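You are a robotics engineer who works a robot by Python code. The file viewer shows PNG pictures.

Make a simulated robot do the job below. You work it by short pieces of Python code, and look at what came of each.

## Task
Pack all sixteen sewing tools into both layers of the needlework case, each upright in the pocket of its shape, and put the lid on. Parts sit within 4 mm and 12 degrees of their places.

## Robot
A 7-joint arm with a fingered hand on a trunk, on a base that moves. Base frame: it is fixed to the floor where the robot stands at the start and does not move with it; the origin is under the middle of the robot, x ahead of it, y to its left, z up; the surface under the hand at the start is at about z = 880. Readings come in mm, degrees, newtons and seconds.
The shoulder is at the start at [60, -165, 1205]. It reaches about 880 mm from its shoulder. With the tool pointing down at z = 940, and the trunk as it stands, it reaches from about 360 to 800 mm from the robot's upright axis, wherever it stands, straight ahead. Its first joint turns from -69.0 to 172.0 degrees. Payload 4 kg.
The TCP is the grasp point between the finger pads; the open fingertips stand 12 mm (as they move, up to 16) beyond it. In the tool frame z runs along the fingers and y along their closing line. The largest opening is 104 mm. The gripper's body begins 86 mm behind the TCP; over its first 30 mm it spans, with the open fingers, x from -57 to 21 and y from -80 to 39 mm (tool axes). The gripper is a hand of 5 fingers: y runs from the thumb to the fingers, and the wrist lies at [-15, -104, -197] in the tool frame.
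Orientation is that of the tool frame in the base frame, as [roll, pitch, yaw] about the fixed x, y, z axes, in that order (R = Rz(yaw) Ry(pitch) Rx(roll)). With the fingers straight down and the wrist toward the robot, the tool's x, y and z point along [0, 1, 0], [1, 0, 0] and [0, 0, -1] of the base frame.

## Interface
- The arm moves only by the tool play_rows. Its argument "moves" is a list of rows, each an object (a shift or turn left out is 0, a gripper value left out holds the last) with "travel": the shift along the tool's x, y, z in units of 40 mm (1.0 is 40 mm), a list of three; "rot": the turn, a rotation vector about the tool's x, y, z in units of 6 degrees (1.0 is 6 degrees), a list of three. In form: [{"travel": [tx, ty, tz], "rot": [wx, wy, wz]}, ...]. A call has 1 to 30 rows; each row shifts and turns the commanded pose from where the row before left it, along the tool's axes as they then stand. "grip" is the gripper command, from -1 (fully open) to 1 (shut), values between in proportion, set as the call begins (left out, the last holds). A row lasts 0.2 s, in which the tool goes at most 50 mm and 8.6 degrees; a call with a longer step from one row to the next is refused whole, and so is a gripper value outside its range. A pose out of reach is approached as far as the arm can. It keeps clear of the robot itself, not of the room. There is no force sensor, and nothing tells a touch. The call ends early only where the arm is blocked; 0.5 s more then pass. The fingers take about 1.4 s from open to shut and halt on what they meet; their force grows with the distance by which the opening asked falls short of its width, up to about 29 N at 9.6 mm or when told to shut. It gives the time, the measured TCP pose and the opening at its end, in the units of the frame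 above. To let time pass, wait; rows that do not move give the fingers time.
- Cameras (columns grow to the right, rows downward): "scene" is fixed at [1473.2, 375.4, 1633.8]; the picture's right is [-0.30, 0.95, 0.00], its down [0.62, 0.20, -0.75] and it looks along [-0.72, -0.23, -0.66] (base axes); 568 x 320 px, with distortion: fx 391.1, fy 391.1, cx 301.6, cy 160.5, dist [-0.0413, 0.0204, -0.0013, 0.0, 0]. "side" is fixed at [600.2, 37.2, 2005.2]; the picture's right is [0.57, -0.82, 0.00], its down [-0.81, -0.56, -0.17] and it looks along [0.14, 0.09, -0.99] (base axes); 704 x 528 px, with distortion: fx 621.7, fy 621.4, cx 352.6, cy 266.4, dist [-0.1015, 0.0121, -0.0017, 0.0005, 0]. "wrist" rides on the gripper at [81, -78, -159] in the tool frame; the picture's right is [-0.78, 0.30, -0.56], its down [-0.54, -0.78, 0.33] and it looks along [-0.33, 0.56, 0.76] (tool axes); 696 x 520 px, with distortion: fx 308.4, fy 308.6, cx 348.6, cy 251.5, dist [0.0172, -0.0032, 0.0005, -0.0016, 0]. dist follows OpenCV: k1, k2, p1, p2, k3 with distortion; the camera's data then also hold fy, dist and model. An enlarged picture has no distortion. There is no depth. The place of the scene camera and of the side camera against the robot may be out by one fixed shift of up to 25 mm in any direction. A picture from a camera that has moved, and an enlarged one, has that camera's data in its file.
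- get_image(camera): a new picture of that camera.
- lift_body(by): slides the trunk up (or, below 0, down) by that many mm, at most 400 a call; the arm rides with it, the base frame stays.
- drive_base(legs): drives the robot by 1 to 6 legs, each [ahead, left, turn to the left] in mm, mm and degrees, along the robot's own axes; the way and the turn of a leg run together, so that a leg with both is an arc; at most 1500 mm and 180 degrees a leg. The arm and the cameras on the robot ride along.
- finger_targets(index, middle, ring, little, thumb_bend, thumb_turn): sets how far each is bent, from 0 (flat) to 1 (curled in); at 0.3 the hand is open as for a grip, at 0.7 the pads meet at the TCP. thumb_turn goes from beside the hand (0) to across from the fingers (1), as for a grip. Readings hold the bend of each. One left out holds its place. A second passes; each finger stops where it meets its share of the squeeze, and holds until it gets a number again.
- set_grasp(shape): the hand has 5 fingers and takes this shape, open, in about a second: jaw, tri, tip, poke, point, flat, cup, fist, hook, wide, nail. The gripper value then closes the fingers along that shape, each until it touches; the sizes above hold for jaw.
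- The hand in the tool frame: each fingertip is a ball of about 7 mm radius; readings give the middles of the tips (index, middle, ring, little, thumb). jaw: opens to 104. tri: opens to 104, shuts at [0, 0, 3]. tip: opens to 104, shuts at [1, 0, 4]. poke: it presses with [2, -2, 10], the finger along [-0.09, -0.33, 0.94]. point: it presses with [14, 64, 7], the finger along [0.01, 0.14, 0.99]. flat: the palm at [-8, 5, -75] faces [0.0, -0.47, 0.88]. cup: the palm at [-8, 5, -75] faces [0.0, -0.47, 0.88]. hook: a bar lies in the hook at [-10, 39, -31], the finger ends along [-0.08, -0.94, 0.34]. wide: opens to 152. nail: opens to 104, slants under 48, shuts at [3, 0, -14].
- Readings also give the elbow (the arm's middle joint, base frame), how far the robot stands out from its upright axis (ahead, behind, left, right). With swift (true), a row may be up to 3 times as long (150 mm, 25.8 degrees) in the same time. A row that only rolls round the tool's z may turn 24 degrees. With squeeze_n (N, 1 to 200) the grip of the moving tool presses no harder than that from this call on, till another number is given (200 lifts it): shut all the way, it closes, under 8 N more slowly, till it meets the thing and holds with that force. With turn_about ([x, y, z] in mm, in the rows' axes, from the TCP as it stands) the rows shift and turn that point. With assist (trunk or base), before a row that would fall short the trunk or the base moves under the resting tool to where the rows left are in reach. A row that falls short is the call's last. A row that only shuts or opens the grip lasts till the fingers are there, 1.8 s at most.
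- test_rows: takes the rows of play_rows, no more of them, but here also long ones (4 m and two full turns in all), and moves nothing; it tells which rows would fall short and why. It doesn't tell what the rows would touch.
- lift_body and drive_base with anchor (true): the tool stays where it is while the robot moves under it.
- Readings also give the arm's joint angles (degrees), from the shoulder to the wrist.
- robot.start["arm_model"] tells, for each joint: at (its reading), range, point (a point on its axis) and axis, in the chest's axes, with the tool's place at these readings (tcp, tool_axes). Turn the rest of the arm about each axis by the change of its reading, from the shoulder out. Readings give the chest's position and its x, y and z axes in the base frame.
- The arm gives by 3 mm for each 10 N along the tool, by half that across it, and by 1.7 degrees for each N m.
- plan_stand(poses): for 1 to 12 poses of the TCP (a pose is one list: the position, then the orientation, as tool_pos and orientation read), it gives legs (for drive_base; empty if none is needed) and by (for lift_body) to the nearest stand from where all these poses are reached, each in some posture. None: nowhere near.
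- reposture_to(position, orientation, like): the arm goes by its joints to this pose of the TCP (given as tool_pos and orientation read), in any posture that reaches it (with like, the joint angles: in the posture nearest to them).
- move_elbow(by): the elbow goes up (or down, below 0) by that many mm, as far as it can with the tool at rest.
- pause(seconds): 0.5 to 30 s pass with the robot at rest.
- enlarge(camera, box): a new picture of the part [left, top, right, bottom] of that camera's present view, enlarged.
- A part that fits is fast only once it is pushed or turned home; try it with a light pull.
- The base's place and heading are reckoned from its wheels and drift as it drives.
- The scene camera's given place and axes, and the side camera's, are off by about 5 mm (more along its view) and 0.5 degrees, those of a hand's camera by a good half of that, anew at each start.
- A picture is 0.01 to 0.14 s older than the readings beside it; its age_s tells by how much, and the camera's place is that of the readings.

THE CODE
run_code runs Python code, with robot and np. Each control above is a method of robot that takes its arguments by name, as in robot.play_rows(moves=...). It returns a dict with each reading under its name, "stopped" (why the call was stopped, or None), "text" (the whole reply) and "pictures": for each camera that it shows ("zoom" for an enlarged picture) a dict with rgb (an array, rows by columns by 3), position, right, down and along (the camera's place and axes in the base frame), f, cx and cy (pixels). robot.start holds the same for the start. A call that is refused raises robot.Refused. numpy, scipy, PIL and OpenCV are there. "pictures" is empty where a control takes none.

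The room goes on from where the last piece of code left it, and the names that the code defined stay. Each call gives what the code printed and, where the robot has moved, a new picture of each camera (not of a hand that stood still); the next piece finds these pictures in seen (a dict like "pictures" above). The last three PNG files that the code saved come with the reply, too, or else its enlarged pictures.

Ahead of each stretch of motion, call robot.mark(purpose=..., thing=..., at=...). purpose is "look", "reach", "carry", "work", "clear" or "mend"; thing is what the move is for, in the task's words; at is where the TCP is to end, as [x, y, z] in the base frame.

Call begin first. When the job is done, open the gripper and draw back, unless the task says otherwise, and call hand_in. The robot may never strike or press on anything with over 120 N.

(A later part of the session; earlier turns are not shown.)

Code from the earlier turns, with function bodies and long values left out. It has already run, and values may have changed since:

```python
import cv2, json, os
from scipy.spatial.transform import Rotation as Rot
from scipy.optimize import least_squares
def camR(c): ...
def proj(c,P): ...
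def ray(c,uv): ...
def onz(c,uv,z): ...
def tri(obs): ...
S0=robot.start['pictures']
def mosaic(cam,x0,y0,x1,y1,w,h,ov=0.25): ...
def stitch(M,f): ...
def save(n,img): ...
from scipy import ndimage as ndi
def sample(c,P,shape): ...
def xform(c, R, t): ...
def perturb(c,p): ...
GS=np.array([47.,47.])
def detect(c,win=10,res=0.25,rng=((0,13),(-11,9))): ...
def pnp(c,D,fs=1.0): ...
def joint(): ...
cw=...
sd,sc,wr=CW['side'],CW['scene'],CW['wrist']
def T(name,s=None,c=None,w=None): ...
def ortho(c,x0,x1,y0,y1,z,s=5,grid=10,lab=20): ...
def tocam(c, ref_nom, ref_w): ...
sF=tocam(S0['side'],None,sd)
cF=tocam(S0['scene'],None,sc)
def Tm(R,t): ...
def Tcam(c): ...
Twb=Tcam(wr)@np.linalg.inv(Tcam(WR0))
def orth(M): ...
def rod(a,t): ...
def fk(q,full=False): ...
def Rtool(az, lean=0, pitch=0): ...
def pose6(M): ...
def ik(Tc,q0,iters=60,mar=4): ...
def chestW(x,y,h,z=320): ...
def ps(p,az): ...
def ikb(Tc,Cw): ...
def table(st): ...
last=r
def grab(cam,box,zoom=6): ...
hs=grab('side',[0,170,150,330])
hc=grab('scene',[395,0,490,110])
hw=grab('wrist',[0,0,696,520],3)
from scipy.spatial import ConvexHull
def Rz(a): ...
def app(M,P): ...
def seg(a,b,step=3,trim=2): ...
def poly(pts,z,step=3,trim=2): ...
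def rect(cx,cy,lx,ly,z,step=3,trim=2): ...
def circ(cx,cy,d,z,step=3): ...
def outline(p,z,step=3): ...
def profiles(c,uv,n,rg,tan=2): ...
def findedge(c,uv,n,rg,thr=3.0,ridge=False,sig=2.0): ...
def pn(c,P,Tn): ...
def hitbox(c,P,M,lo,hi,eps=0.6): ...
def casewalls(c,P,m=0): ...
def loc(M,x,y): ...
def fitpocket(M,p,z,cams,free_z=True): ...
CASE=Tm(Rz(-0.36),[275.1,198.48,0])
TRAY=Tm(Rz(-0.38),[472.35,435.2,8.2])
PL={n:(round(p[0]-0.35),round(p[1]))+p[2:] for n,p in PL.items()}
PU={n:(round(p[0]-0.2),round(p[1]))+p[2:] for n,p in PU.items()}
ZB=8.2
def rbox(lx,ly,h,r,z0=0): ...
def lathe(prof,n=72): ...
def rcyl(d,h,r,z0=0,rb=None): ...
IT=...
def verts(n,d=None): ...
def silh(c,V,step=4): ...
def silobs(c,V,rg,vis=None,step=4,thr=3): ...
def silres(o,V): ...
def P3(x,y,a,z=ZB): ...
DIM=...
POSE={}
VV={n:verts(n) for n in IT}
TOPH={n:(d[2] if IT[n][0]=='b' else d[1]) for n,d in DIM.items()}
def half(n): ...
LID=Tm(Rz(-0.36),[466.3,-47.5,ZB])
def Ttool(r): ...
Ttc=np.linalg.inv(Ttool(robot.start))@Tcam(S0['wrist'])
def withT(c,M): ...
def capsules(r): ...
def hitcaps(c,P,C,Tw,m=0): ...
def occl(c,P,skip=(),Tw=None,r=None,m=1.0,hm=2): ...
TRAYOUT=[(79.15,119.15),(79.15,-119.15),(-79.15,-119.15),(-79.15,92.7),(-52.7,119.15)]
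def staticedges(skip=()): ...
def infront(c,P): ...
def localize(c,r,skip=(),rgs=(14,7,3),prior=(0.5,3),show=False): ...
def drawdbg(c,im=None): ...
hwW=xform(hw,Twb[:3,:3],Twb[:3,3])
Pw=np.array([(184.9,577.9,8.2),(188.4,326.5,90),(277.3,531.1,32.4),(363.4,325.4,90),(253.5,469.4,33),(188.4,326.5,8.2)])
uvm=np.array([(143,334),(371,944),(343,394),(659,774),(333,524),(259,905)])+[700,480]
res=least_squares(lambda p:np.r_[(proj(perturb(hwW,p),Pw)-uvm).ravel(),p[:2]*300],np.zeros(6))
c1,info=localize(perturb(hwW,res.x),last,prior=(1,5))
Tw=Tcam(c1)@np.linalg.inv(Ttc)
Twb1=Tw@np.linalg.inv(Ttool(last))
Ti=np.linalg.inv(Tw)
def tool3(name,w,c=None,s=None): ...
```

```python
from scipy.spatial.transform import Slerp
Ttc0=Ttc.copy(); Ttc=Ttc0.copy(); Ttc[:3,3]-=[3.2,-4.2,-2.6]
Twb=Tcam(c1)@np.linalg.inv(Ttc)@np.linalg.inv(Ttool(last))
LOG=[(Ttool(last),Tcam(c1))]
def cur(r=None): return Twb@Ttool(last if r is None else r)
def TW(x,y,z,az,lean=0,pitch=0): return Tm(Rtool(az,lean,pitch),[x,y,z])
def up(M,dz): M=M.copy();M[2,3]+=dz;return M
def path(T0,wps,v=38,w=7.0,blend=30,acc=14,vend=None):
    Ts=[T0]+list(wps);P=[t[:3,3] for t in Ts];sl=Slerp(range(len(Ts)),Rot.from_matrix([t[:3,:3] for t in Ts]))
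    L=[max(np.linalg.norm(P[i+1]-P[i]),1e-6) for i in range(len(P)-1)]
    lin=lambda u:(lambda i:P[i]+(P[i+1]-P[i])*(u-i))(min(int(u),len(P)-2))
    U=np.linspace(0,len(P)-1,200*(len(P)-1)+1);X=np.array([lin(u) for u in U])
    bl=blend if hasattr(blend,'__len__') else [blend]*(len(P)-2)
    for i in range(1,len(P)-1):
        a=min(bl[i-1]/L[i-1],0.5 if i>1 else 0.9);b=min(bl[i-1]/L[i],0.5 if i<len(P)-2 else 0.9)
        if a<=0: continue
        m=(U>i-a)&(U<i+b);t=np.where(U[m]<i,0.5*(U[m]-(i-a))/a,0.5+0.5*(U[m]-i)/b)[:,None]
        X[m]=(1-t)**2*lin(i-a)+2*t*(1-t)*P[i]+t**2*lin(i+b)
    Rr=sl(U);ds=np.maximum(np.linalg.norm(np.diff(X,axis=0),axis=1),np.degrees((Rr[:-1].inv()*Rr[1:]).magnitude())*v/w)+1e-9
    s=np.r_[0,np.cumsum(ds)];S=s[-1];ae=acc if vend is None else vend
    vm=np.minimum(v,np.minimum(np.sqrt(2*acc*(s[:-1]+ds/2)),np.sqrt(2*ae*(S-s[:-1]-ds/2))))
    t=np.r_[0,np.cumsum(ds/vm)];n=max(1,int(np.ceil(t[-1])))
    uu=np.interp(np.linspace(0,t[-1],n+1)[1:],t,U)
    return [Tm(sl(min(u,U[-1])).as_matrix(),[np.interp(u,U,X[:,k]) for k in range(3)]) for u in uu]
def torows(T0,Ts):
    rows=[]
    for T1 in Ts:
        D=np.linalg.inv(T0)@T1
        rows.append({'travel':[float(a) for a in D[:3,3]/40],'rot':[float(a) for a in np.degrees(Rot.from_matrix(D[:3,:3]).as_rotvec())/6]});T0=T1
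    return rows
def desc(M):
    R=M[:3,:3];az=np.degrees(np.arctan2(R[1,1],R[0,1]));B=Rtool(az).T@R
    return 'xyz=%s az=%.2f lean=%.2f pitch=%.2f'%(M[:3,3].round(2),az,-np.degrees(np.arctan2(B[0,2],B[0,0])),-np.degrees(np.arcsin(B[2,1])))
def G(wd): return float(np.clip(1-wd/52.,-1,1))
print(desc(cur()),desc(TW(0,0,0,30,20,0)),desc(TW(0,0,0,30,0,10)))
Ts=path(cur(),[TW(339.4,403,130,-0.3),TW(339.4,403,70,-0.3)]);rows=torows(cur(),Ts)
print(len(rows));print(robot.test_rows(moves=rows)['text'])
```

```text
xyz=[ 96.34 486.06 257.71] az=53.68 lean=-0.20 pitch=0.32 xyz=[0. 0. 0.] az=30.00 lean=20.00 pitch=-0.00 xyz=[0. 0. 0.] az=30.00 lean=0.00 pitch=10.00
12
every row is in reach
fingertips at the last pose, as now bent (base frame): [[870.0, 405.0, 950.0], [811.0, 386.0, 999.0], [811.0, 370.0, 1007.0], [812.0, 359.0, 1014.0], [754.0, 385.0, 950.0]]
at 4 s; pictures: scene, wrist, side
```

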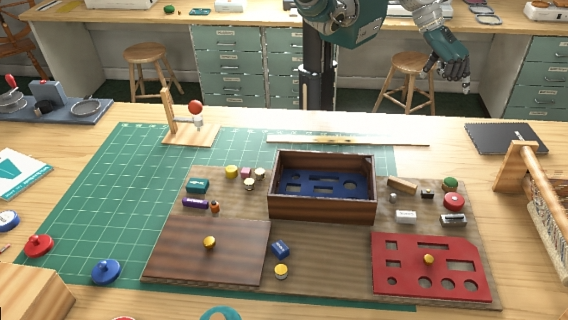

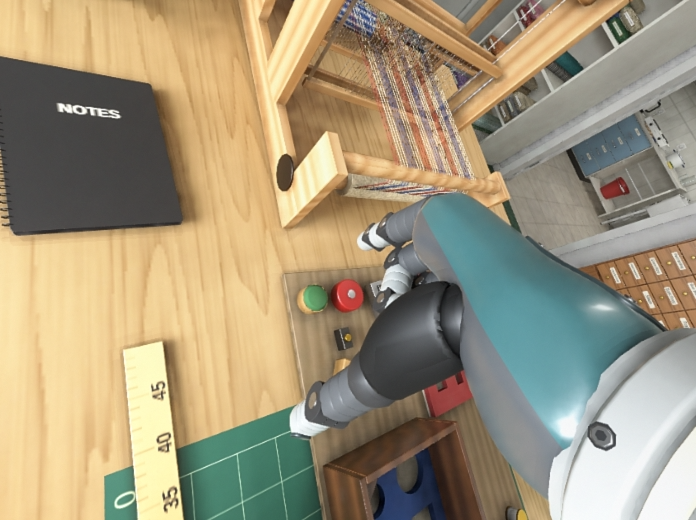

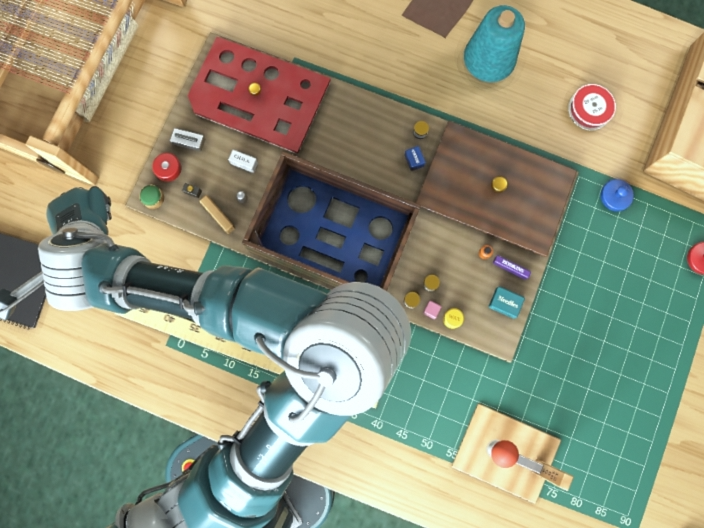

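```python
def mark(p,thing,M): robot.mark(purpose=p,thing=thing,at=[float(v) for v in (np.linalg.inv(Twb)@M)[:3,3]])
CMD=None
def run(Ts,T0=None,grip=None,sq=None,quiet=False,**kw):
    global last,CMD
    T0=cur() if T0 is None else T0
    rows=torows(T0,Ts)
    for i in range(0,len(rows),30):
        a=dict(moves=rows[i:i+30],**kw)
        if grip is not None and i==0:a['grip']=grip
        if sq is not None and i==0:a['squeeze_n']=sq
        last=robot.play_rows(**a)
        if last['stopped']: print('STOPPED',last['stopped']);break
    CMD=np.linalg.inv(Twb)@Ts[-1]
    if not quiet: print('t=%.1f'%last['t'],desc(cur()),'err',(cur()[:3,3]-Ts[-1][:3,3]).round(2),'w',last['gripper_width'],'q',np.round(last['joint angles']).astype(int),'tips',last['fingertips'][0],last['fingertips'][4])
def wristpic(box=(0,0,696,520),zoom=3):
    c=grab('wrist',box,zoom);return withT(c,cur()@Ttc)
mark('reach','chalk',TW(339.4,403,28,0))
run(Ts,grip=G(38));print(last['text'])
w=wristpic();c2,info=localize(w,last,prior=(1,5),rgs=(25,14,7,3));print(info)
save('a.png',drawdbg(c2)[300:,300:1700])
hc=grab('scene',[365,130,460,230]);save('b.png',hc['rgb'])
```

```text
t=7.8 xyz=[337.2  403.08  71.1 ] az=-0.32 lean=0.08 pitch=0.01 err [-2.2   0.08  1.1 ] w 37.3 q [-45 128  14  99  68 -52 104] tips [0.2, 26.4, 2.3] [-0.2, -26.2, 2.9]
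t: 7.8
tool_pos: [812.4, 395.1, 951.2]
orientation: [-179.9, 0.4, 100.2]
gripper_width: 37.3
shape: tip
bend: [0.55, 0.93, 0.95, 0.96, 0.56, 1.0]
fingertips: [[0.2, 26.4, 2.3], [-9.4, -3.6, -48.0], [-24.7, -6.5, -55.1], [-37.4, -7.7, -61.9], [-0.2, -26.2, 2.9]]
joint angles: [-45.2, 128.2, 13.9, 98.9, 68.2, -51.8, 104.4]
elbow: [664.6, 110.9, 1342.7]
joints allow a turn about the tool's z of: [80.0, -40.0]
trunk travel left (down, up): [-700.0, 210.0]
robot x, y, heading: [181.5, 95.1, 64.4]
stands out: [590.0, 240.0, 240.0, 510.0]
chest position: [182.8, 94.9, 1204.7]
chest axes: [[0.4354, 0.9003, -0.0022], [-0.9002, 0.4354, 0.0036], [0.0042, 0.0004, 1.0]]
n=406 inl=0.98 med=0.25px dp=[ 0.98 -0.88 -0.78] dr=[-0.08 -0.17 -0.1 ] sd=[0.06 0.14 0.13]
at 8 s; pictures: scene, wrist, side, a.png, b.png
```

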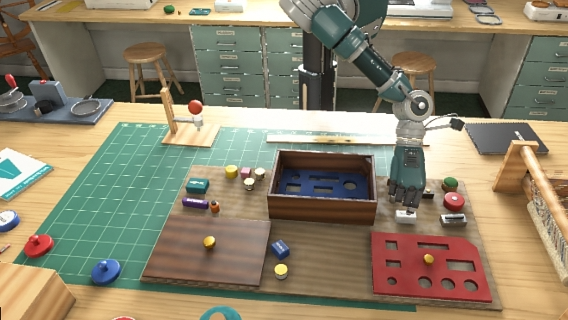

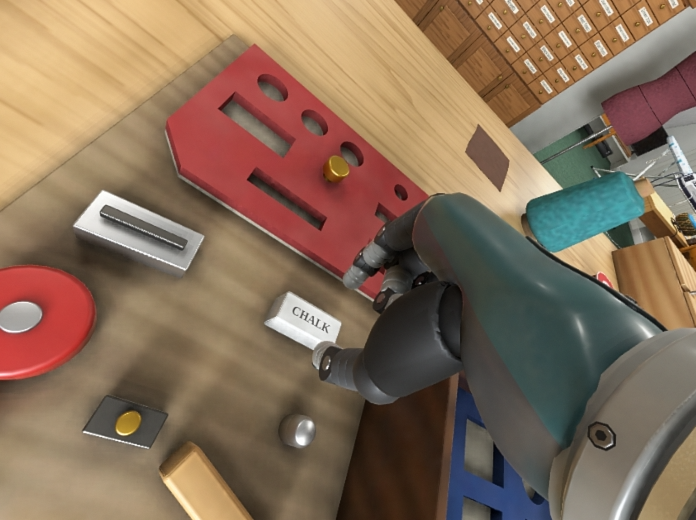

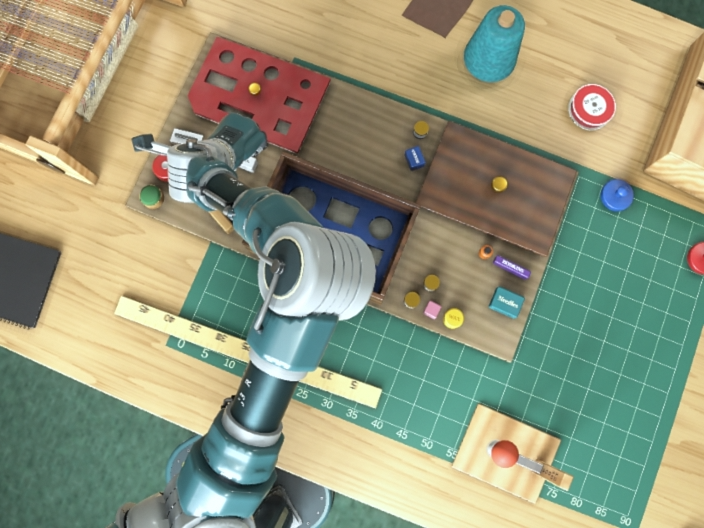

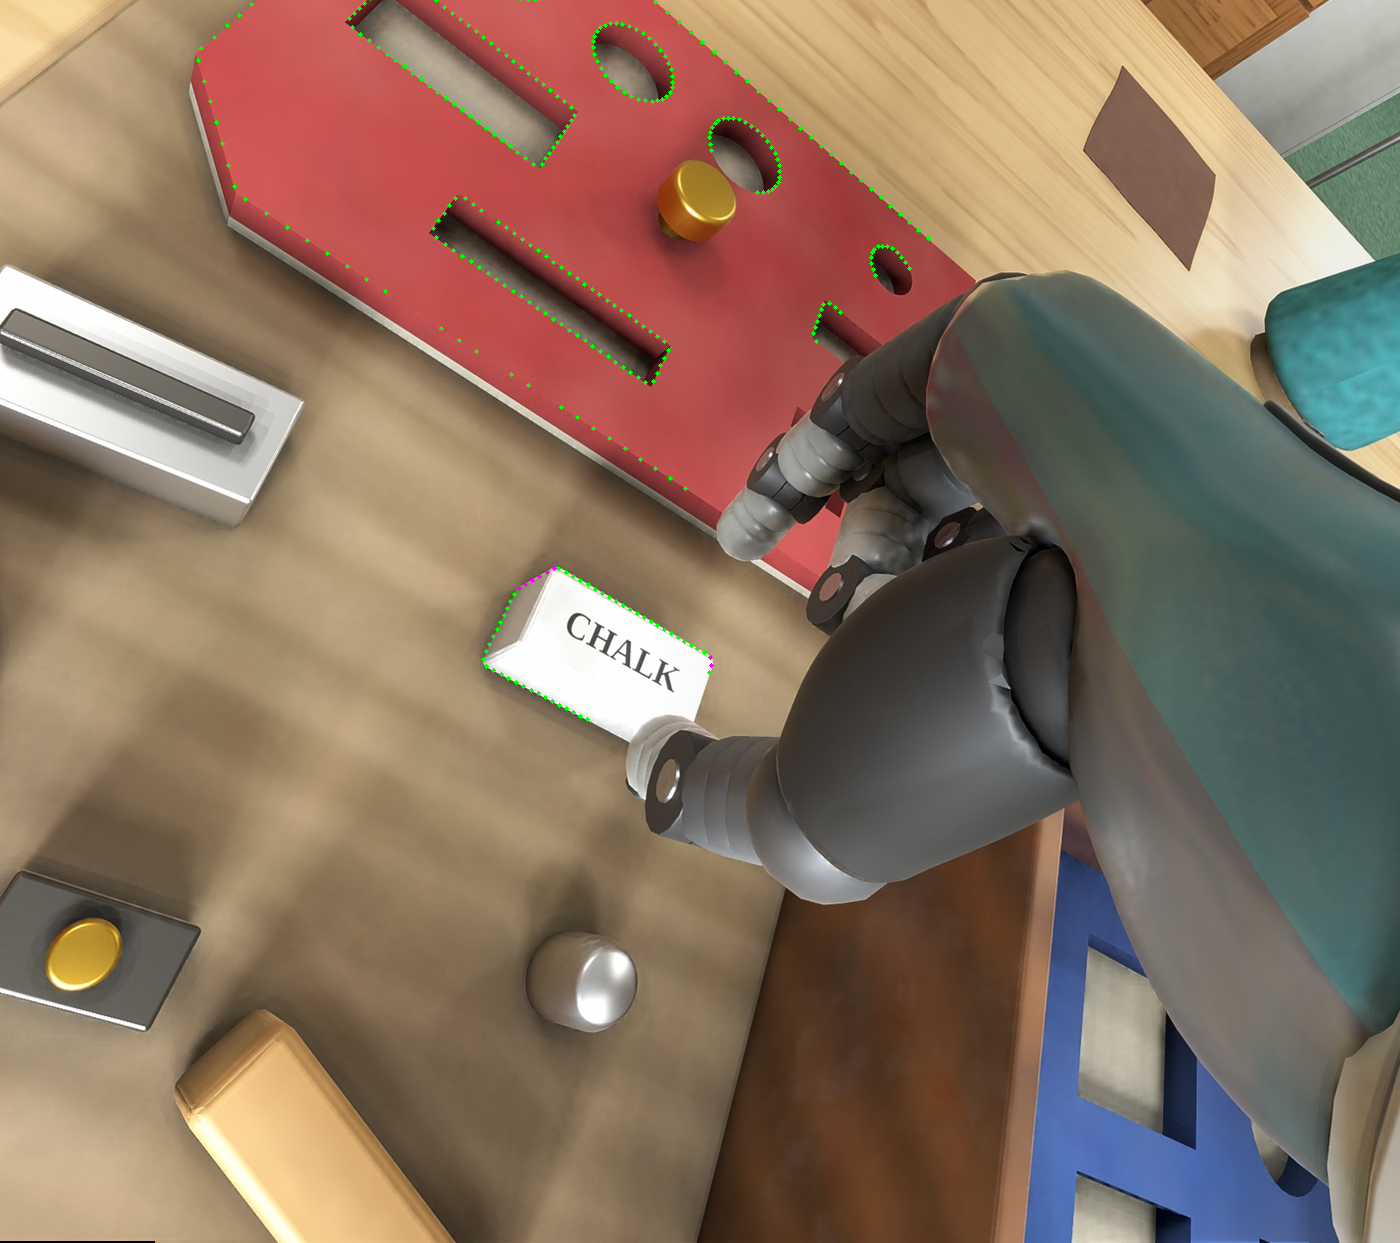

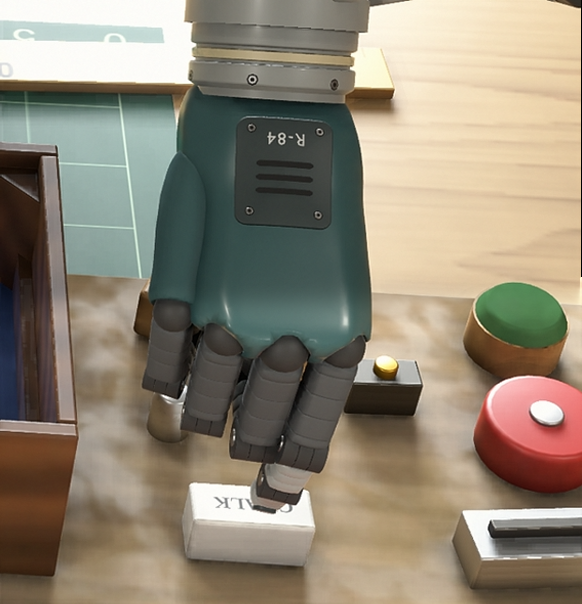

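```python
LOG.append((Ttool(last),Tcam(c2)))
Tw=Tcam(c2)@np.linalg.inv(Ttc);print(desc(Tw));Ti=np.linalg.inv(Tw)
def t3(name,w,c):
    X,e=tri([(c2,np.array(w)+300),(hc,c)]);print(name,app(Ti,[X])[0].round(1),e.round(1))
t3('dip',(787,480),(282,484));t3('pip',(852,412),(303,448));t3('tip',(748,530),(272,493));t3('mid pip',(880,480),(256,436));t3('mcp',(1000,330),(343,355))
def sphere(c,X,r_,im,off=(0,0),s=1,col=(255,0,0)):
    d=X-c['position'];d/=np.linalg.norm(d);a=np.cross(d,[0,0,1]);a/=np.linalg.norm(a);b=np.cross(d,a);t=np.linspace(0,2*np.pi,40)
    uv=(proj(c,X+r_*(np.cos(t)[:,None]*a+np.sin(t)[:,None]*b))-off+0.5)*s-0.5
    cv2.polylines(im,[np.round(uv*16).astype(np.int32)],True,col,1,cv2.LINE_AA,4)
def crop(c,X,rad,size=600):
    uv=proj(c,X)[0];R_=rad*c['f']/((np.array(X)-c['position'])@camR(c)[2]);s=size/(2*R_)
    d=dict(c);A=np.array([[s,0,size/2-s*uv[0]],[0,s,size/2-s*uv[1]]])
    d['rgb']=cv2.warpAffine(c['rgb'],A,(size,size),flags=cv2.INTER_CUBIC);d['f']=c['f']*s;d['cx']=c['cx']*s+A[0,2];d['cy']=c['cy']*s+A[1,2];d.pop('dbg',None);return d
ims=[]
for c in (c2,hc):
    d=crop(c,Tw[:3,3],50,700);im=d['rgb'].copy()
    for i in (0,4): sphere(d,app(Tw,[last['fingertips'][i]])[0],7,im)
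    ims.append(im)
save('a.png',np.hstack(ims))
for nme,uv in [('thumb ip',(700,787)),('thumb mcp',(830,815))]:
    o=app(Ti,[c2['position']])[0];dd=Ti[:3,:3]@ray(c2,np.array(uv)+300)[0]
    print(nme,[(o+dd*(z-o[2])/dd[2]).round(1) for z in ((-18,-20) if 'ip' in nme else (-48,-52))])
```

```text
xyz=[338.52 401.86  70.66] az=-0.42 lean=0.16 pitch=0.18
dip [ 0.5 33.4 -9.7] [0.3 0.3]
pip [  4.   37.7 -33.9] [0.4 0.4]
tip [-0.6 25.8  3.3] [0.8 0.8]
mid pip [-10.4  30.6 -30.2] [1.9 1.9]
mcp [ 10.1  30.8 -76.5] [0.9 0.9]
thumb ip [array([  2.3, -34.9, -18. ]), array([  3.4, -35.5, -20. ])]
thumb mcp [array([ -2.1, -38.8, -48. ]), array([  0.9, -40.1, -52. ])]
at 8 s; pictures: a.png
```

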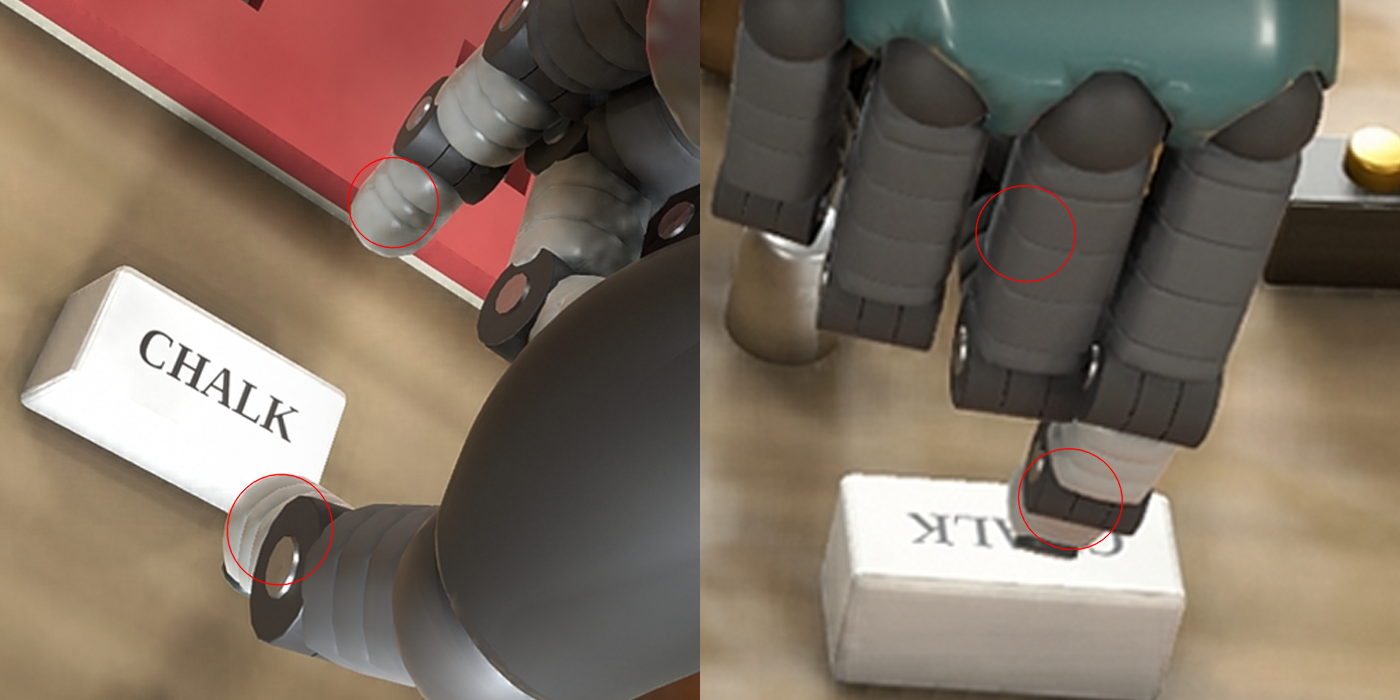

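```python
Ttc[:3,3]-=[-0.8,-0.6,1.0]
def relock(c):
    global Twb
    Twb=Tcam(c)@np.linalg.inv(Ttc)@np.linalg.inv(Ttool(last))
relock(c2);print(desc(cur()))
Tg=TW(339.4,403,28.5,-0.3)
run(path(cur(),[Tg],v=20,acc=8))
w=wristpic();c3,info=localize(w,last);print(info);LOG.append((Ttool(last),Tcam(c3)));print(desc(Tcam(c3)@np.linalg.inv(Ttc)))
def hold(grip,sq=None,n=1):
    global last
    a=dict(moves=[{'travel':[0,0,0],'rot':[0,0,0]}]*n,grip=grip)
    if sq is not None:a['squeeze_n']=sq
    last=robot.play_rows(**a);print('t=%.1f'%last['t'],last['stopped'],desc(cur()),'w',last['gripper_width'],'tips',last['fingertips'][0],last['fingertips'][4])
e=(Tcam(c3)@np.linalg.inv(Ttc))[:3,3]-Tg[:3,3]
if abs(e[0])<2.5 and abs(e[1])<3 and abs(e[2])<2:
    hold(1,10)
    w=wristpic();c4,info=localize(w,last,skip=('chalk',));print(info);print(desc(Tcam(c4)@np.linalg.inv(Ttc)))
    hc=grab('scene',[365,170,460,230])
    ims=[]
    for c in (c4,hc):
        d=crop(c,Tg[:3,3],45,600);im=d['rgb'].copy();uv=silh(d,app(POSE['chalk'],VV['chalk']),6)[0]
        for u in uv: cv2.circle(im,tuple(np.round(u).astype(int)),1,(255,0,0),-1)
        ims.append(im)
    save('a.png',np.hstack(ims))
```

```text
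xyz=[337.91 401.06  69.66] az=-0.42 lean=0.16 pitch=0.18
t=9.3 xyz=[339.37 403.63  30.07] az=-0.42 lean=0.26 pitch=0.08 err [-0.03  0.63  1.57] w 37.3 q [-52 129  15  97  64 -49 109] tips [0.2, 26.4, 2.3] [-0.2, -26.2, 2.9]
n=386 inl=0.94 med=0.25px dp=[-0.9  -2.1  -0.55] dr=[ 0.08 -0.05  0.  ] sd=[0.05 0.11 0.11]
xyz=[338.61 401.75  29.48] az=-0.42 lean=0.18 pitch=0.13
t=11.1 None xyz=[339.41 403.83  30.17] az=-0.42 lean=0.26 pitch=0.18 w 19.8 tips [-0.5, 16.1, 3.8] [0.5, -15.6, 2.2]
n=337 inl=1.00 med=0.22px dp=[-0.24 -1.97 -0.97] dr=[0.08 0.08 0.01] sd=[0.05 0.16 0.11]
xyz=[338.97 402.07  29.  ] az=-0.41 lean=0.18 pitch=0.10
at 11 s; pictures: scene, wrist, side, a.png
```

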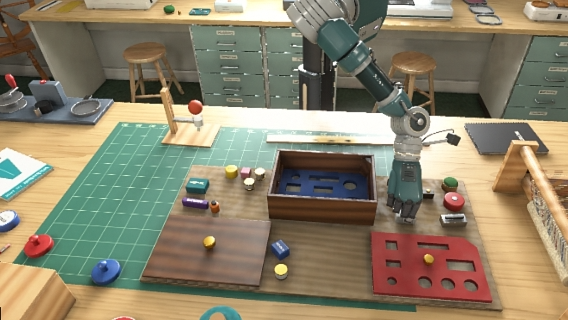

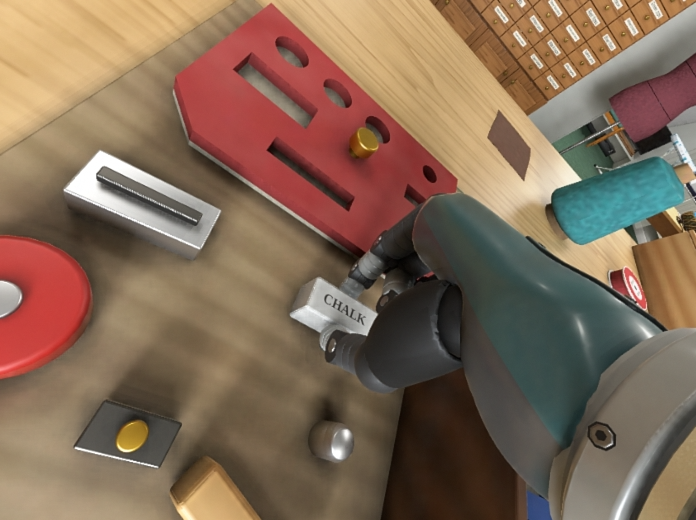

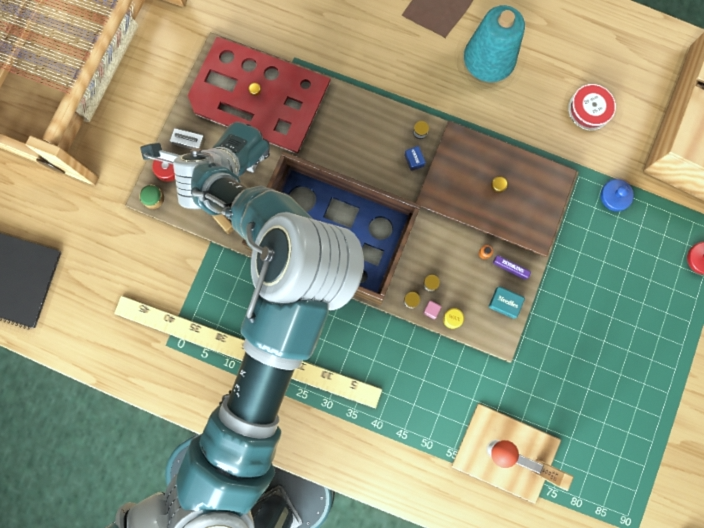

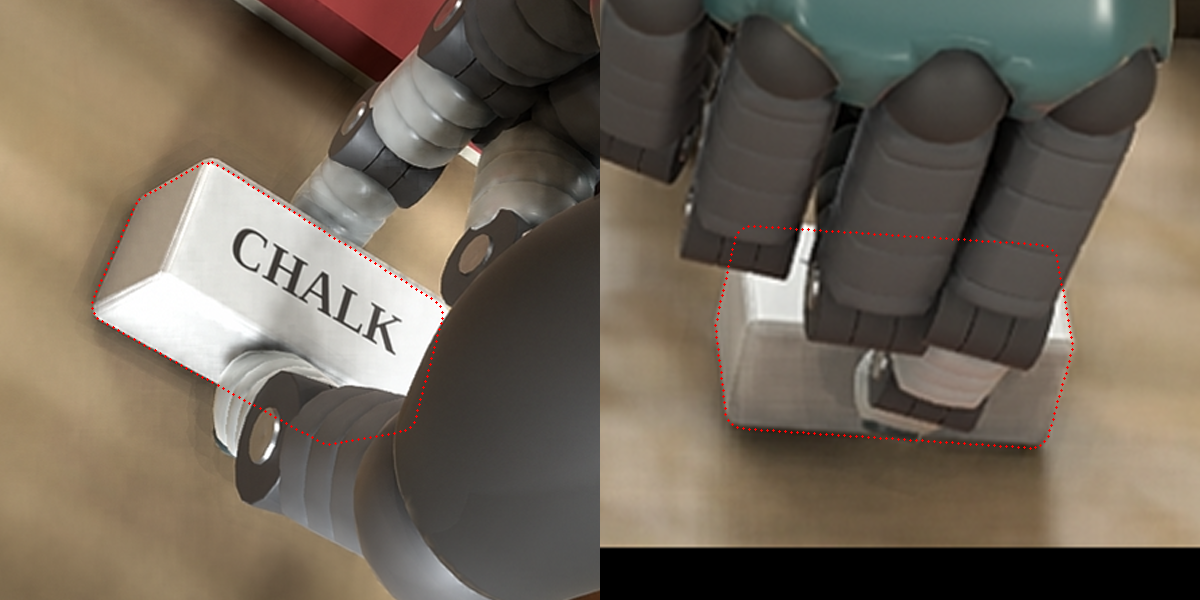

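```python
def capsules(r,y=None):
    if y is None:
        ft=np.array(r['fingertips'],float);ix,th=ft[0],ft[4]
    else: ix=np.array([0,y,3.]);th=np.array([0,-y,2.5])
    A=np.array
    dip=A([1.3,34+.65*(ix[1]-26.4),-10.7]);pip=A([4.8,38.3+.26*(ix[1]-26.4),-35]);mcp=A([10,31,-77.])
    ip=A([2.5,-34.5+.52*(th[1]+26),-20]);tm=A([2,-39.5+.08*(th[1]+26),-53])
    C=[(ix,dip,7.8),(dip,pip,9),(pip,mcp,10),(th,ip,8.5),(ip,tm,10.5),(tm,A([0,-38.,-70]),13),(A([-1,-36.,-72]),A([-2,-42.,-100]),17.5),
       (mcp,A([2,-45,-140.]),15),(A([0,-45,-105.]),A([-10,-70,-160.]),25),(A([-15,20,-90.]),A([-20,-50,-140.]),22),(A([-42,15,-90.]),A([-35,-50,-135.]),16)]
    for m_,p_,d_,t_ in [((-10,32,-78),(-10,31,-31),(-9,6,-29),(-9.4,-3.6,-48)),((-29,27,-78),(-28,24,-37),(-26,1,-37),(-24.7,-6.5,-55)),((-48,22,-82),(-45,16,-46),(-39,-3,-48),(-37,-8,-62))]:
        C+=[(A(m_,float),A(p_,float),10),(A(p_,float),A(d_,float),9),(A(d_,float),A(t_,float),8)]
    return C
def dT(x): return Tm(Rot.from_rotvec(np.radians(x[3:])).as_matrix(),x[:3])
def fititem(n,M0,cams,Tw,r,sig=(3,3,.3,1,1,5),rgs=(3.,1.5,.7),hm=1.5,excl=None):
    # M0 item pose guess in W; search ranges in mm; rotation about the pinch height
    piv=Tm(np.eye(3),[0,0,15.]);ip=np.linalg.inv(piv)
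    mk=lambda x:M0@piv@dT(x)@ip;x=np.zeros(6);V=VV[n]
    def vis(c,Q,uv,nn):
        d=np.linalg.norm(Q.mean(0)-c['position'])/c['f']
        h=occl(c,Q,(n,),Tw,r,hm=hm)
        # also drop points whose outer side shows a finger
        ro=ray(c,uv+nn*1.0/d);h|=hitcaps(c,c['position']+ro*(d*c['f']+25),capsules(r),Tw,0)&c.get('strict',False)
        if excl is not None: h|=excl(c,app(np.linalg.inv(mk(x)),Q))
        return ~h
    for rg in rgs:
        obs=[];ws=[]
        for c in cams:
            mmpx=np.linalg.norm(M0[:3,3]-c['position'])/c['f']
            obs.append(silobs(c,app(mk(x),V),max(2,rg/mmpx),vis,step=max(2,0.8/mmpx)));ws.append(mmpx/(0.12+0.3*mmpx))
        f=lambda x:np.concatenate([silres(o,app(mk(x),V))*w_ for o,w_ in zip(obs,ws)])
        pr=lambda x:x/np.array(sig)*3
        def ff(x):
            e=f(x);k_=max(1.,rg);return np.r_[np.sign(e)*k_*np.sqrt(np.log1p((e/k_)**2)),pr(x)]
        res=least_squares(ff,x);x=res.x
    e=f(x);cov=np.linalg.inv(res.jac.T@res.jac)*9
    print(' fit',n,'dx',x.round(2),'sd',np.sqrt(np.diag(cov)).round(2),'n',[len(o[1]) for o in obs],'inl %.2f'%(np.abs(e)<1.5).mean())
    return mk(x),obs
def idesc(M):
    R=M[:3,:3];return 'pos=%s yaw=%.2f tilt=%s'%(M[:3,3].round(2),np.degrees(np.arctan2(R[1,0],R[0,0])),np.degrees(R[:2,2]).round(2))
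def showfit(n,M,cams,obs=None,rad=42,size=560,extra=None,name='a.png',Tw=None):
    ims=[]
    for k_,c in enumerate(cams):
        d=crop(c,app(M,[[0,0,10]])[0],rad,size);im=d['rgb'].copy()
        for u in silh(d,app(M,VV[n]),7)[0]: cv2.circle(im,tuple(np.round(u).astype(int)),1,(255,0,0),-1)
        if obs is not None and len(obs[k_][1]):
            for u in proj(d,c['position']+ray(c,obs[k_][1])*200): cv2.circle(im,tuple(np.round(u).astype(int)),1,(0,255,0),-1)
        if extra is not None:
            for u in proj(d,extra): cv2.circle(im,tuple(np.round(u).astype(int)),1,(0,255,255),-1)
        ims.append(im)
    save(name,np.hstack(ims))
Tw=Tcam(c4)@np.linalg.inv(Ttc)
M,obs=fititem('chalk',POSE['chalk'],[c4,hc],Tw,last);print(idesc(M))
showfit('chalk',M,[c4,hc],obs)
d=crop(c4,Tw[:3,3],110,600);im=d['rgb'].copy();uu,vv=np.meshgrid(np.arange(0,600,3),np.arange(0,600,3));h=hitcaps(d,d['position']+ray(d,np.c_[uu.ravel(),vv.ravel()])*400,capsules(last),Tw).reshape(uu.shape)
e=h^ndi.binary_erosion(h);im[vv[e],uu[e]]=(255,255,0);im[vv[e]+1,uu[e]]=(255,255,0);save('b.png',im)
```

```text
fit chalk dx [ 0.06 -0.06  0.5  -0.03  1.04 -0.5 ] sd [0.13 0.11 0.16 0.63 0.85 0.46] n [110, 70] inl 0.62
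pos=[339.2  402.93   8.7 ] yaw=-0.78 tilt=[1.04 0.02]
at 11 s; pictures: a.png, b.png
```

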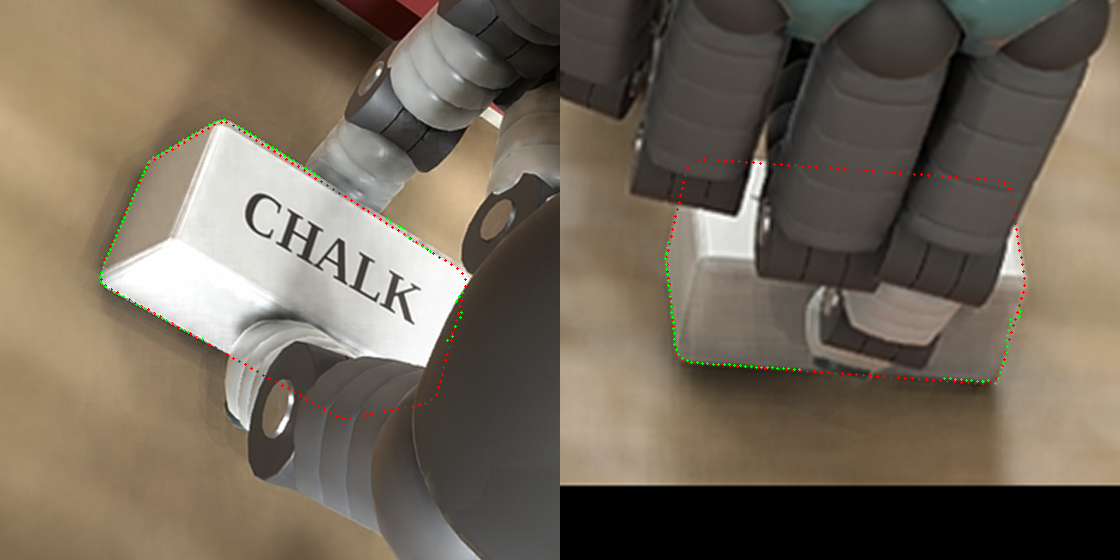

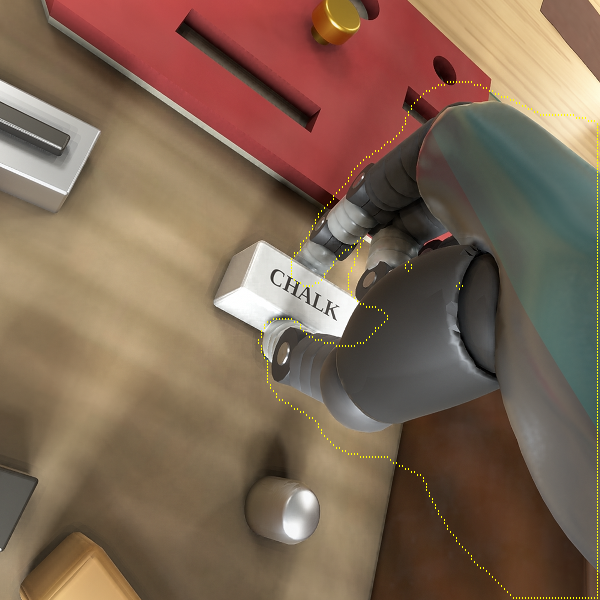

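```python
Ti=np.linalg.inv(Tw);o=app(Ti,[d['position']])[0]
for uv in [(385,362),(478,313),(350,365)]:
    dd=Ti[:3,:3]@ray(d,uv)[0];print([(o+dd*(x-o[0])/dd[0]).round(1) for x in (2,6)])
def refit(n,views,free=True):
    # views: list of (cam,Tw,r); the item at rest on the board
    M=POSE[n];kind=IT[n][0];x=np.r_[M[0,3],M[1,3],np.degrees(np.arctan2(M[1,0],M[0,0])),DIM[n]].astype(float);x0=x.copy()
    mk=lambda x:app(P3(*x[:3]),verts(n,x[3:]))
    for rg in (1.5,.8,.6):
        obs=[];ws=[]
        for c,Tw_,r in views:
            mmpx=np.linalg.norm(M[:3,3]-c['position'])/c['f']
            obs.append(silobs(c,mk(x),max(2,rg/mmpx),lambda c,Q,uv,nn:~occl(c,Q,(n,),Tw_,r,hm=3),step=max(2,.8/mmpx)));ws.append(mmpx/(0.12+0.3*mmpx))
        w=np.r_[.01,.01,.01 if kind=='b' else 100,[10]*(2 if kind=='b' else 1),2,2]
        res=least_squares(lambda x:np.concatenate([silres(o,mk(x))*w_ for o,w_ in zip(obs,ws)]+[(x-x0)*w]),x,loss='cauchy',f_scale=1);x=res.x
    print(' refit',n,x0.round(2),'->',x.round(2),'inl %.2f'%(np.abs(res.fun)<1.5).mean())
    POSE[n]=P3(*x[:3]);DIM[n]=list(x[3:]);IT[n][1]=DIM[n];VV[n]=verts(n)
Tw2=Tcam(c2)@np.linalg.inv(Ttc);r2={'fingertips':[[0,26.4,2.3]]*4+[[0,-26.2,2.9]]}
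for n in ['chalk','tape','wood','black','silver']: refit(n,[(sd,None,None),(sc,None,None),(c2,Tw2,r2),(c3,Tcam(c3)@np.linalg.inv(Ttc),r2)])
```

```text
[array([  2. , -30.2, -58.3]), array([  6. , -32.5, -63.4])]
[array([  2. , -21.8, -85.4]), array([  6. , -24.5, -89.1])]
[array([  2. , -29.7, -44.2]), array([  6., -32., -50.])]
 refit chalk [339.42 402.99  -0.28  22.    48.    24.2    2.6 ] -> [339.42 402.99  -0.35  22.13  48.01  24.37   2.47] inl 0.98
 refit tape [277.38 531.22   0.    50.    21.8    2.4 ] -> [277.32 531.25   0.    49.76  21.54   2.21] inl 0.97
 refit wood [228.97 405.72 -26.4   18.    78.    26.5    4.2 ] -> [229.   405.76 -26.46  18.07  77.78  26.27   3.34] inl 0.89
 refit black [253.4  469.47   1.6   16.    30.    18.5    1.  ] -> [253.45 469.29   2.17  15.37  29.86  18.86   0.66] inl 0.95
 refit silver [340.3  517.66   6.7   25.6   57.6   19.     0.6 ] -> [340.29 517.63   6.56  25.2   57.17  19.03   0.29] inl 0.88
at 11 s; pictures: none, as the robot has not moved
```

```python
_caps=capsules
def capsules(r,y=None):
    C=_caps(r,y);A=np.array
    ty=C[3][0][1];s=.06*(ty+16)
    C[5]=(C[4][1],A([3,-32.+s,-56]),13);C[6]=(A([3,-31.+s,-59]),A([3,-23.,-87]),16.5)
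    return C
M,obs=fititem('chalk',POSE['chalk'],[c4,hc],Tw,last,sig=(3,3,.5,2,2,5));print(idesc(M))
showfit('chalk',M,[c4,hc],obs)
HELD=np.linalg.inv(Tw)@M;print(HELD[:3,3]);relock(c4)
ZF=14.6
def pocketT(n,dz=0,yaw=0): return CASE@Tm(Rz(yaw),[PL[n][0],PL[n][1],25.3+dz])
def levelgoal(Mi,HELD): return Mi@np.linalg.inv(HELD)
Tp=levelgoal(pocketT('chalk',4),HELD);print(desc(Tp))
def clearance(Ts,y,held=None,skip=()):
    # least distance of the hand's capsules (and the held thing) to the case walls, the tools and the lid
    C=capsules(None,y);S=np.vstack([np.c_[np.linspace(a,b,6),np.full(6,r_)] for a,b,r_ in C]+[[[81,-78,-159,28]]])
    boxes=[('wall',CASE,lo,hi) for lo,hi in [((-87.5,-127.5,8),(-80,127.5,90)),((80,-127.5,8),(87.5,127.5,90)),((-87.5,-127.5,8),(87.5,-120,90)),((-87.5,120,8),(87.5,127.5,90)),((-80,114,8),(80,120,48)),((-80,-120,8),(80,-114,48))]]
    boxes+=[('block',CASE@Tm(Rz(45),[-80,120,0]),(-17,-17,8),(17,17,84))]
    boxes+=[(n,M,(-half(n)[0],-half(n)[1],0),(half(n)[0],half(n)[1],TOPH[n])) for n,M in POSE.items() if n not in skip]
    if 'tray' not in skip: boxes+=[('tray',TRAY,(-79,-119,0),(79,119,14)),('trayknob',TRAY,(-12,-12,14),(12,12,33))]
    if 'lid' not in skip: boxes+=[('lid',LID,(-88,-128,0),(88,128,13)),('lidknob',LID,(-14,-14,13),(14,14,34))]
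    if held is not None: S=np.vstack([S,np.c_[held,np.zeros(len(held))]])
    out={}
    for T_ in Ts:
        P=app(T_,S[:,:3])
        for nme,M,lo,hi in boxes:
            p=app(np.linalg.inv(M),P)
            if nme in IT and IT[nme][0]=='c':
                dd=np.hypot(np.maximum(np.hypot(p[:,0],p[:,1])-hi[0],0),np.maximum(np.maximum(p[:,2]-hi[2],-p[:,2]),0))
            else: dd=np.linalg.norm(np.maximum(np.maximum(np.array(lo)-p,p-np.array(hi)),0),axis=1)
            out[nme]=min(out.get(nme,1e9),(dd-S[:,3]).min())
    return {k_:round(float(v),1) for k_,v in sorted(out.items(),key=lambda a:a[1]) if v<20}
def dense(T0,Ts,k=4):
    out=[]
    for T1 in Ts:
        sl=Slerp([0,1],Rot.from_matrix([T0[:3,:3],T1[:3,:3]]))
        out+=[Tm(sl(t).as_matrix(),T0[:3,3]*(1-t)+T1[:3,3]*t) for t in np.linspace(0,1,k+1)[1:]];T0=T1
    return out
def atz(M,z): M=M.copy();M[2,3]=z;return M
Ts=path(cur(),[atz(cur(),140),atz(Tp,140),Tp],v=34,blend=35,acc=12,vend=8)
print(len(Ts),clearance(dense(cur(),Ts),16,app(HELD,VV['chalk'][::5]),('chalk',)))
```

```text
fit chalk dx [ 0.22  0.01  0.85 -0.48  1.55  0.11] sd [0.1  0.1  0.16 0.58 0.75 0.38] n [103, 70] inl 0.95
pos=[339.22 402.87   9.06] yaw=-0.25 tilt=[1.55 0.47]
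[ 0.87  0.21 19.94]
xyz=[264.3  197.58  49.22] az=-0.54 lean=-0.30 pitch=1.65
15 {'wall': 18.0}
at 11 s; pictures: a.png
```

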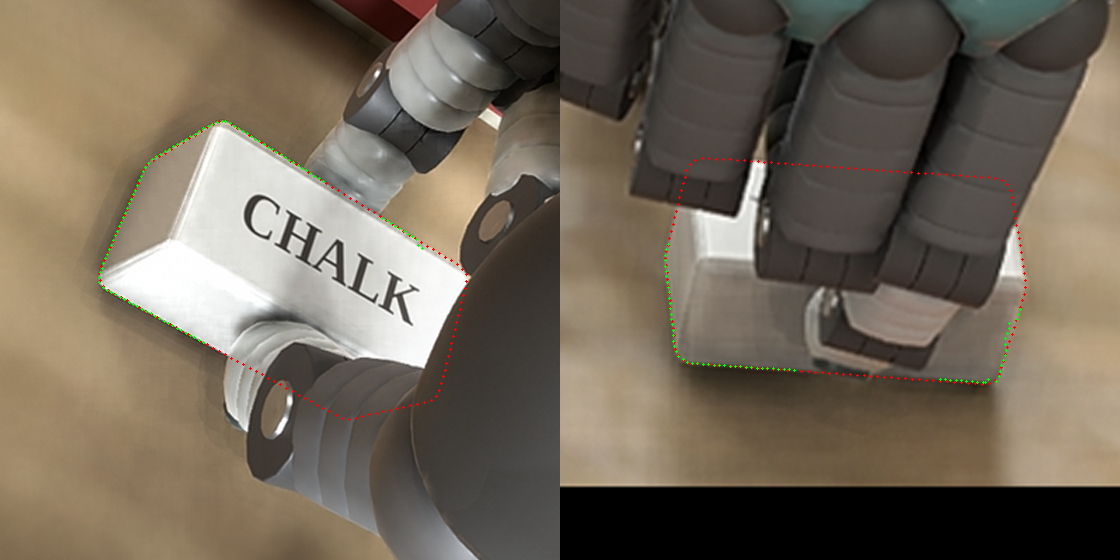

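```python
mark('carry','chalk',levelgoal(pocketT('chalk',-9),HELD))
run(Ts)
def grabat(cam,X,rad,zoom=6):
    ref={'side':sF,'scene':cF}[cam];uv=proj(ref,X)[0];R_=rad*ref['f']/np.linalg.norm(np.array(X)-ref['position'])
    return grab(cam,[uv[0]-R_,uv[1]-R_,uv[0]+R_,uv[1]+R_],zoom)
def look(n,skip=()):
    global cw
    POSE.pop(n,None)
    w=wristpic();Tw=cur()
    POSE[n]=Tw@HELD
    cw,info=localize(w,last,skip=(n,)+tuple(skip));print(info);LOG.append((Ttool(last),Tcam(cw)));relock(cw);print(desc(cur()))
    POSE[n]=cur()@HELD
look('chalk')
hc=grabat('scene',cur()[:3,3],45);hs=grabat('side',cur()[:3,3],45)
M,obs=fititem('chalk',cur()@HELD,[cw],cur(),last,sig=(1,1,.3,2,2,3));print(idesc(M),idesc(pocketT('chalk')))
pk=app(CASE,outline(PL['chalk'],25.3,1.5)[0])
showfit('chalk',M,[cw,hc,hs],obs+[(0,[])]*2,extra=pk,size=500)
```

```text
t=14.6 xyz=[266.44 198.23  47.52] az=-0.32 lean=-0.62 pitch=1.40 err [ 2.14  0.65 -1.7 ] w 19.8 q [ 19 116 -54 126  41 -49 107] tips [-0.5, 16.1, 3.8] [0.5, -15.6, 2.2]
n=381 inl=0.98 med=0.18px dp=[-2.58  0.66  1.33] dr=[-0.19  0.04  0.13] sd=[0.04 0.07 0.06]
xyz=[263.94 198.54  49.06] az=-0.19 lean=-0.42 pitch=1.37
 fit chalk dx [ 0.35 -0.08  0.04  0.16  0.44 -0.08] sd [0.19 0.14 0.29 0.86 0.81 0.58] n [101] inl 1.00
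pos=[264.87 199.51  29.18] yaw=-0.09 tilt=[ 0.73 -0.28] pos=[265.1  198.54  25.3 ] yaw=-0.36 tilt=[0. 0.]
at 15 s; pictures: scene, wrist, side, a.png
```

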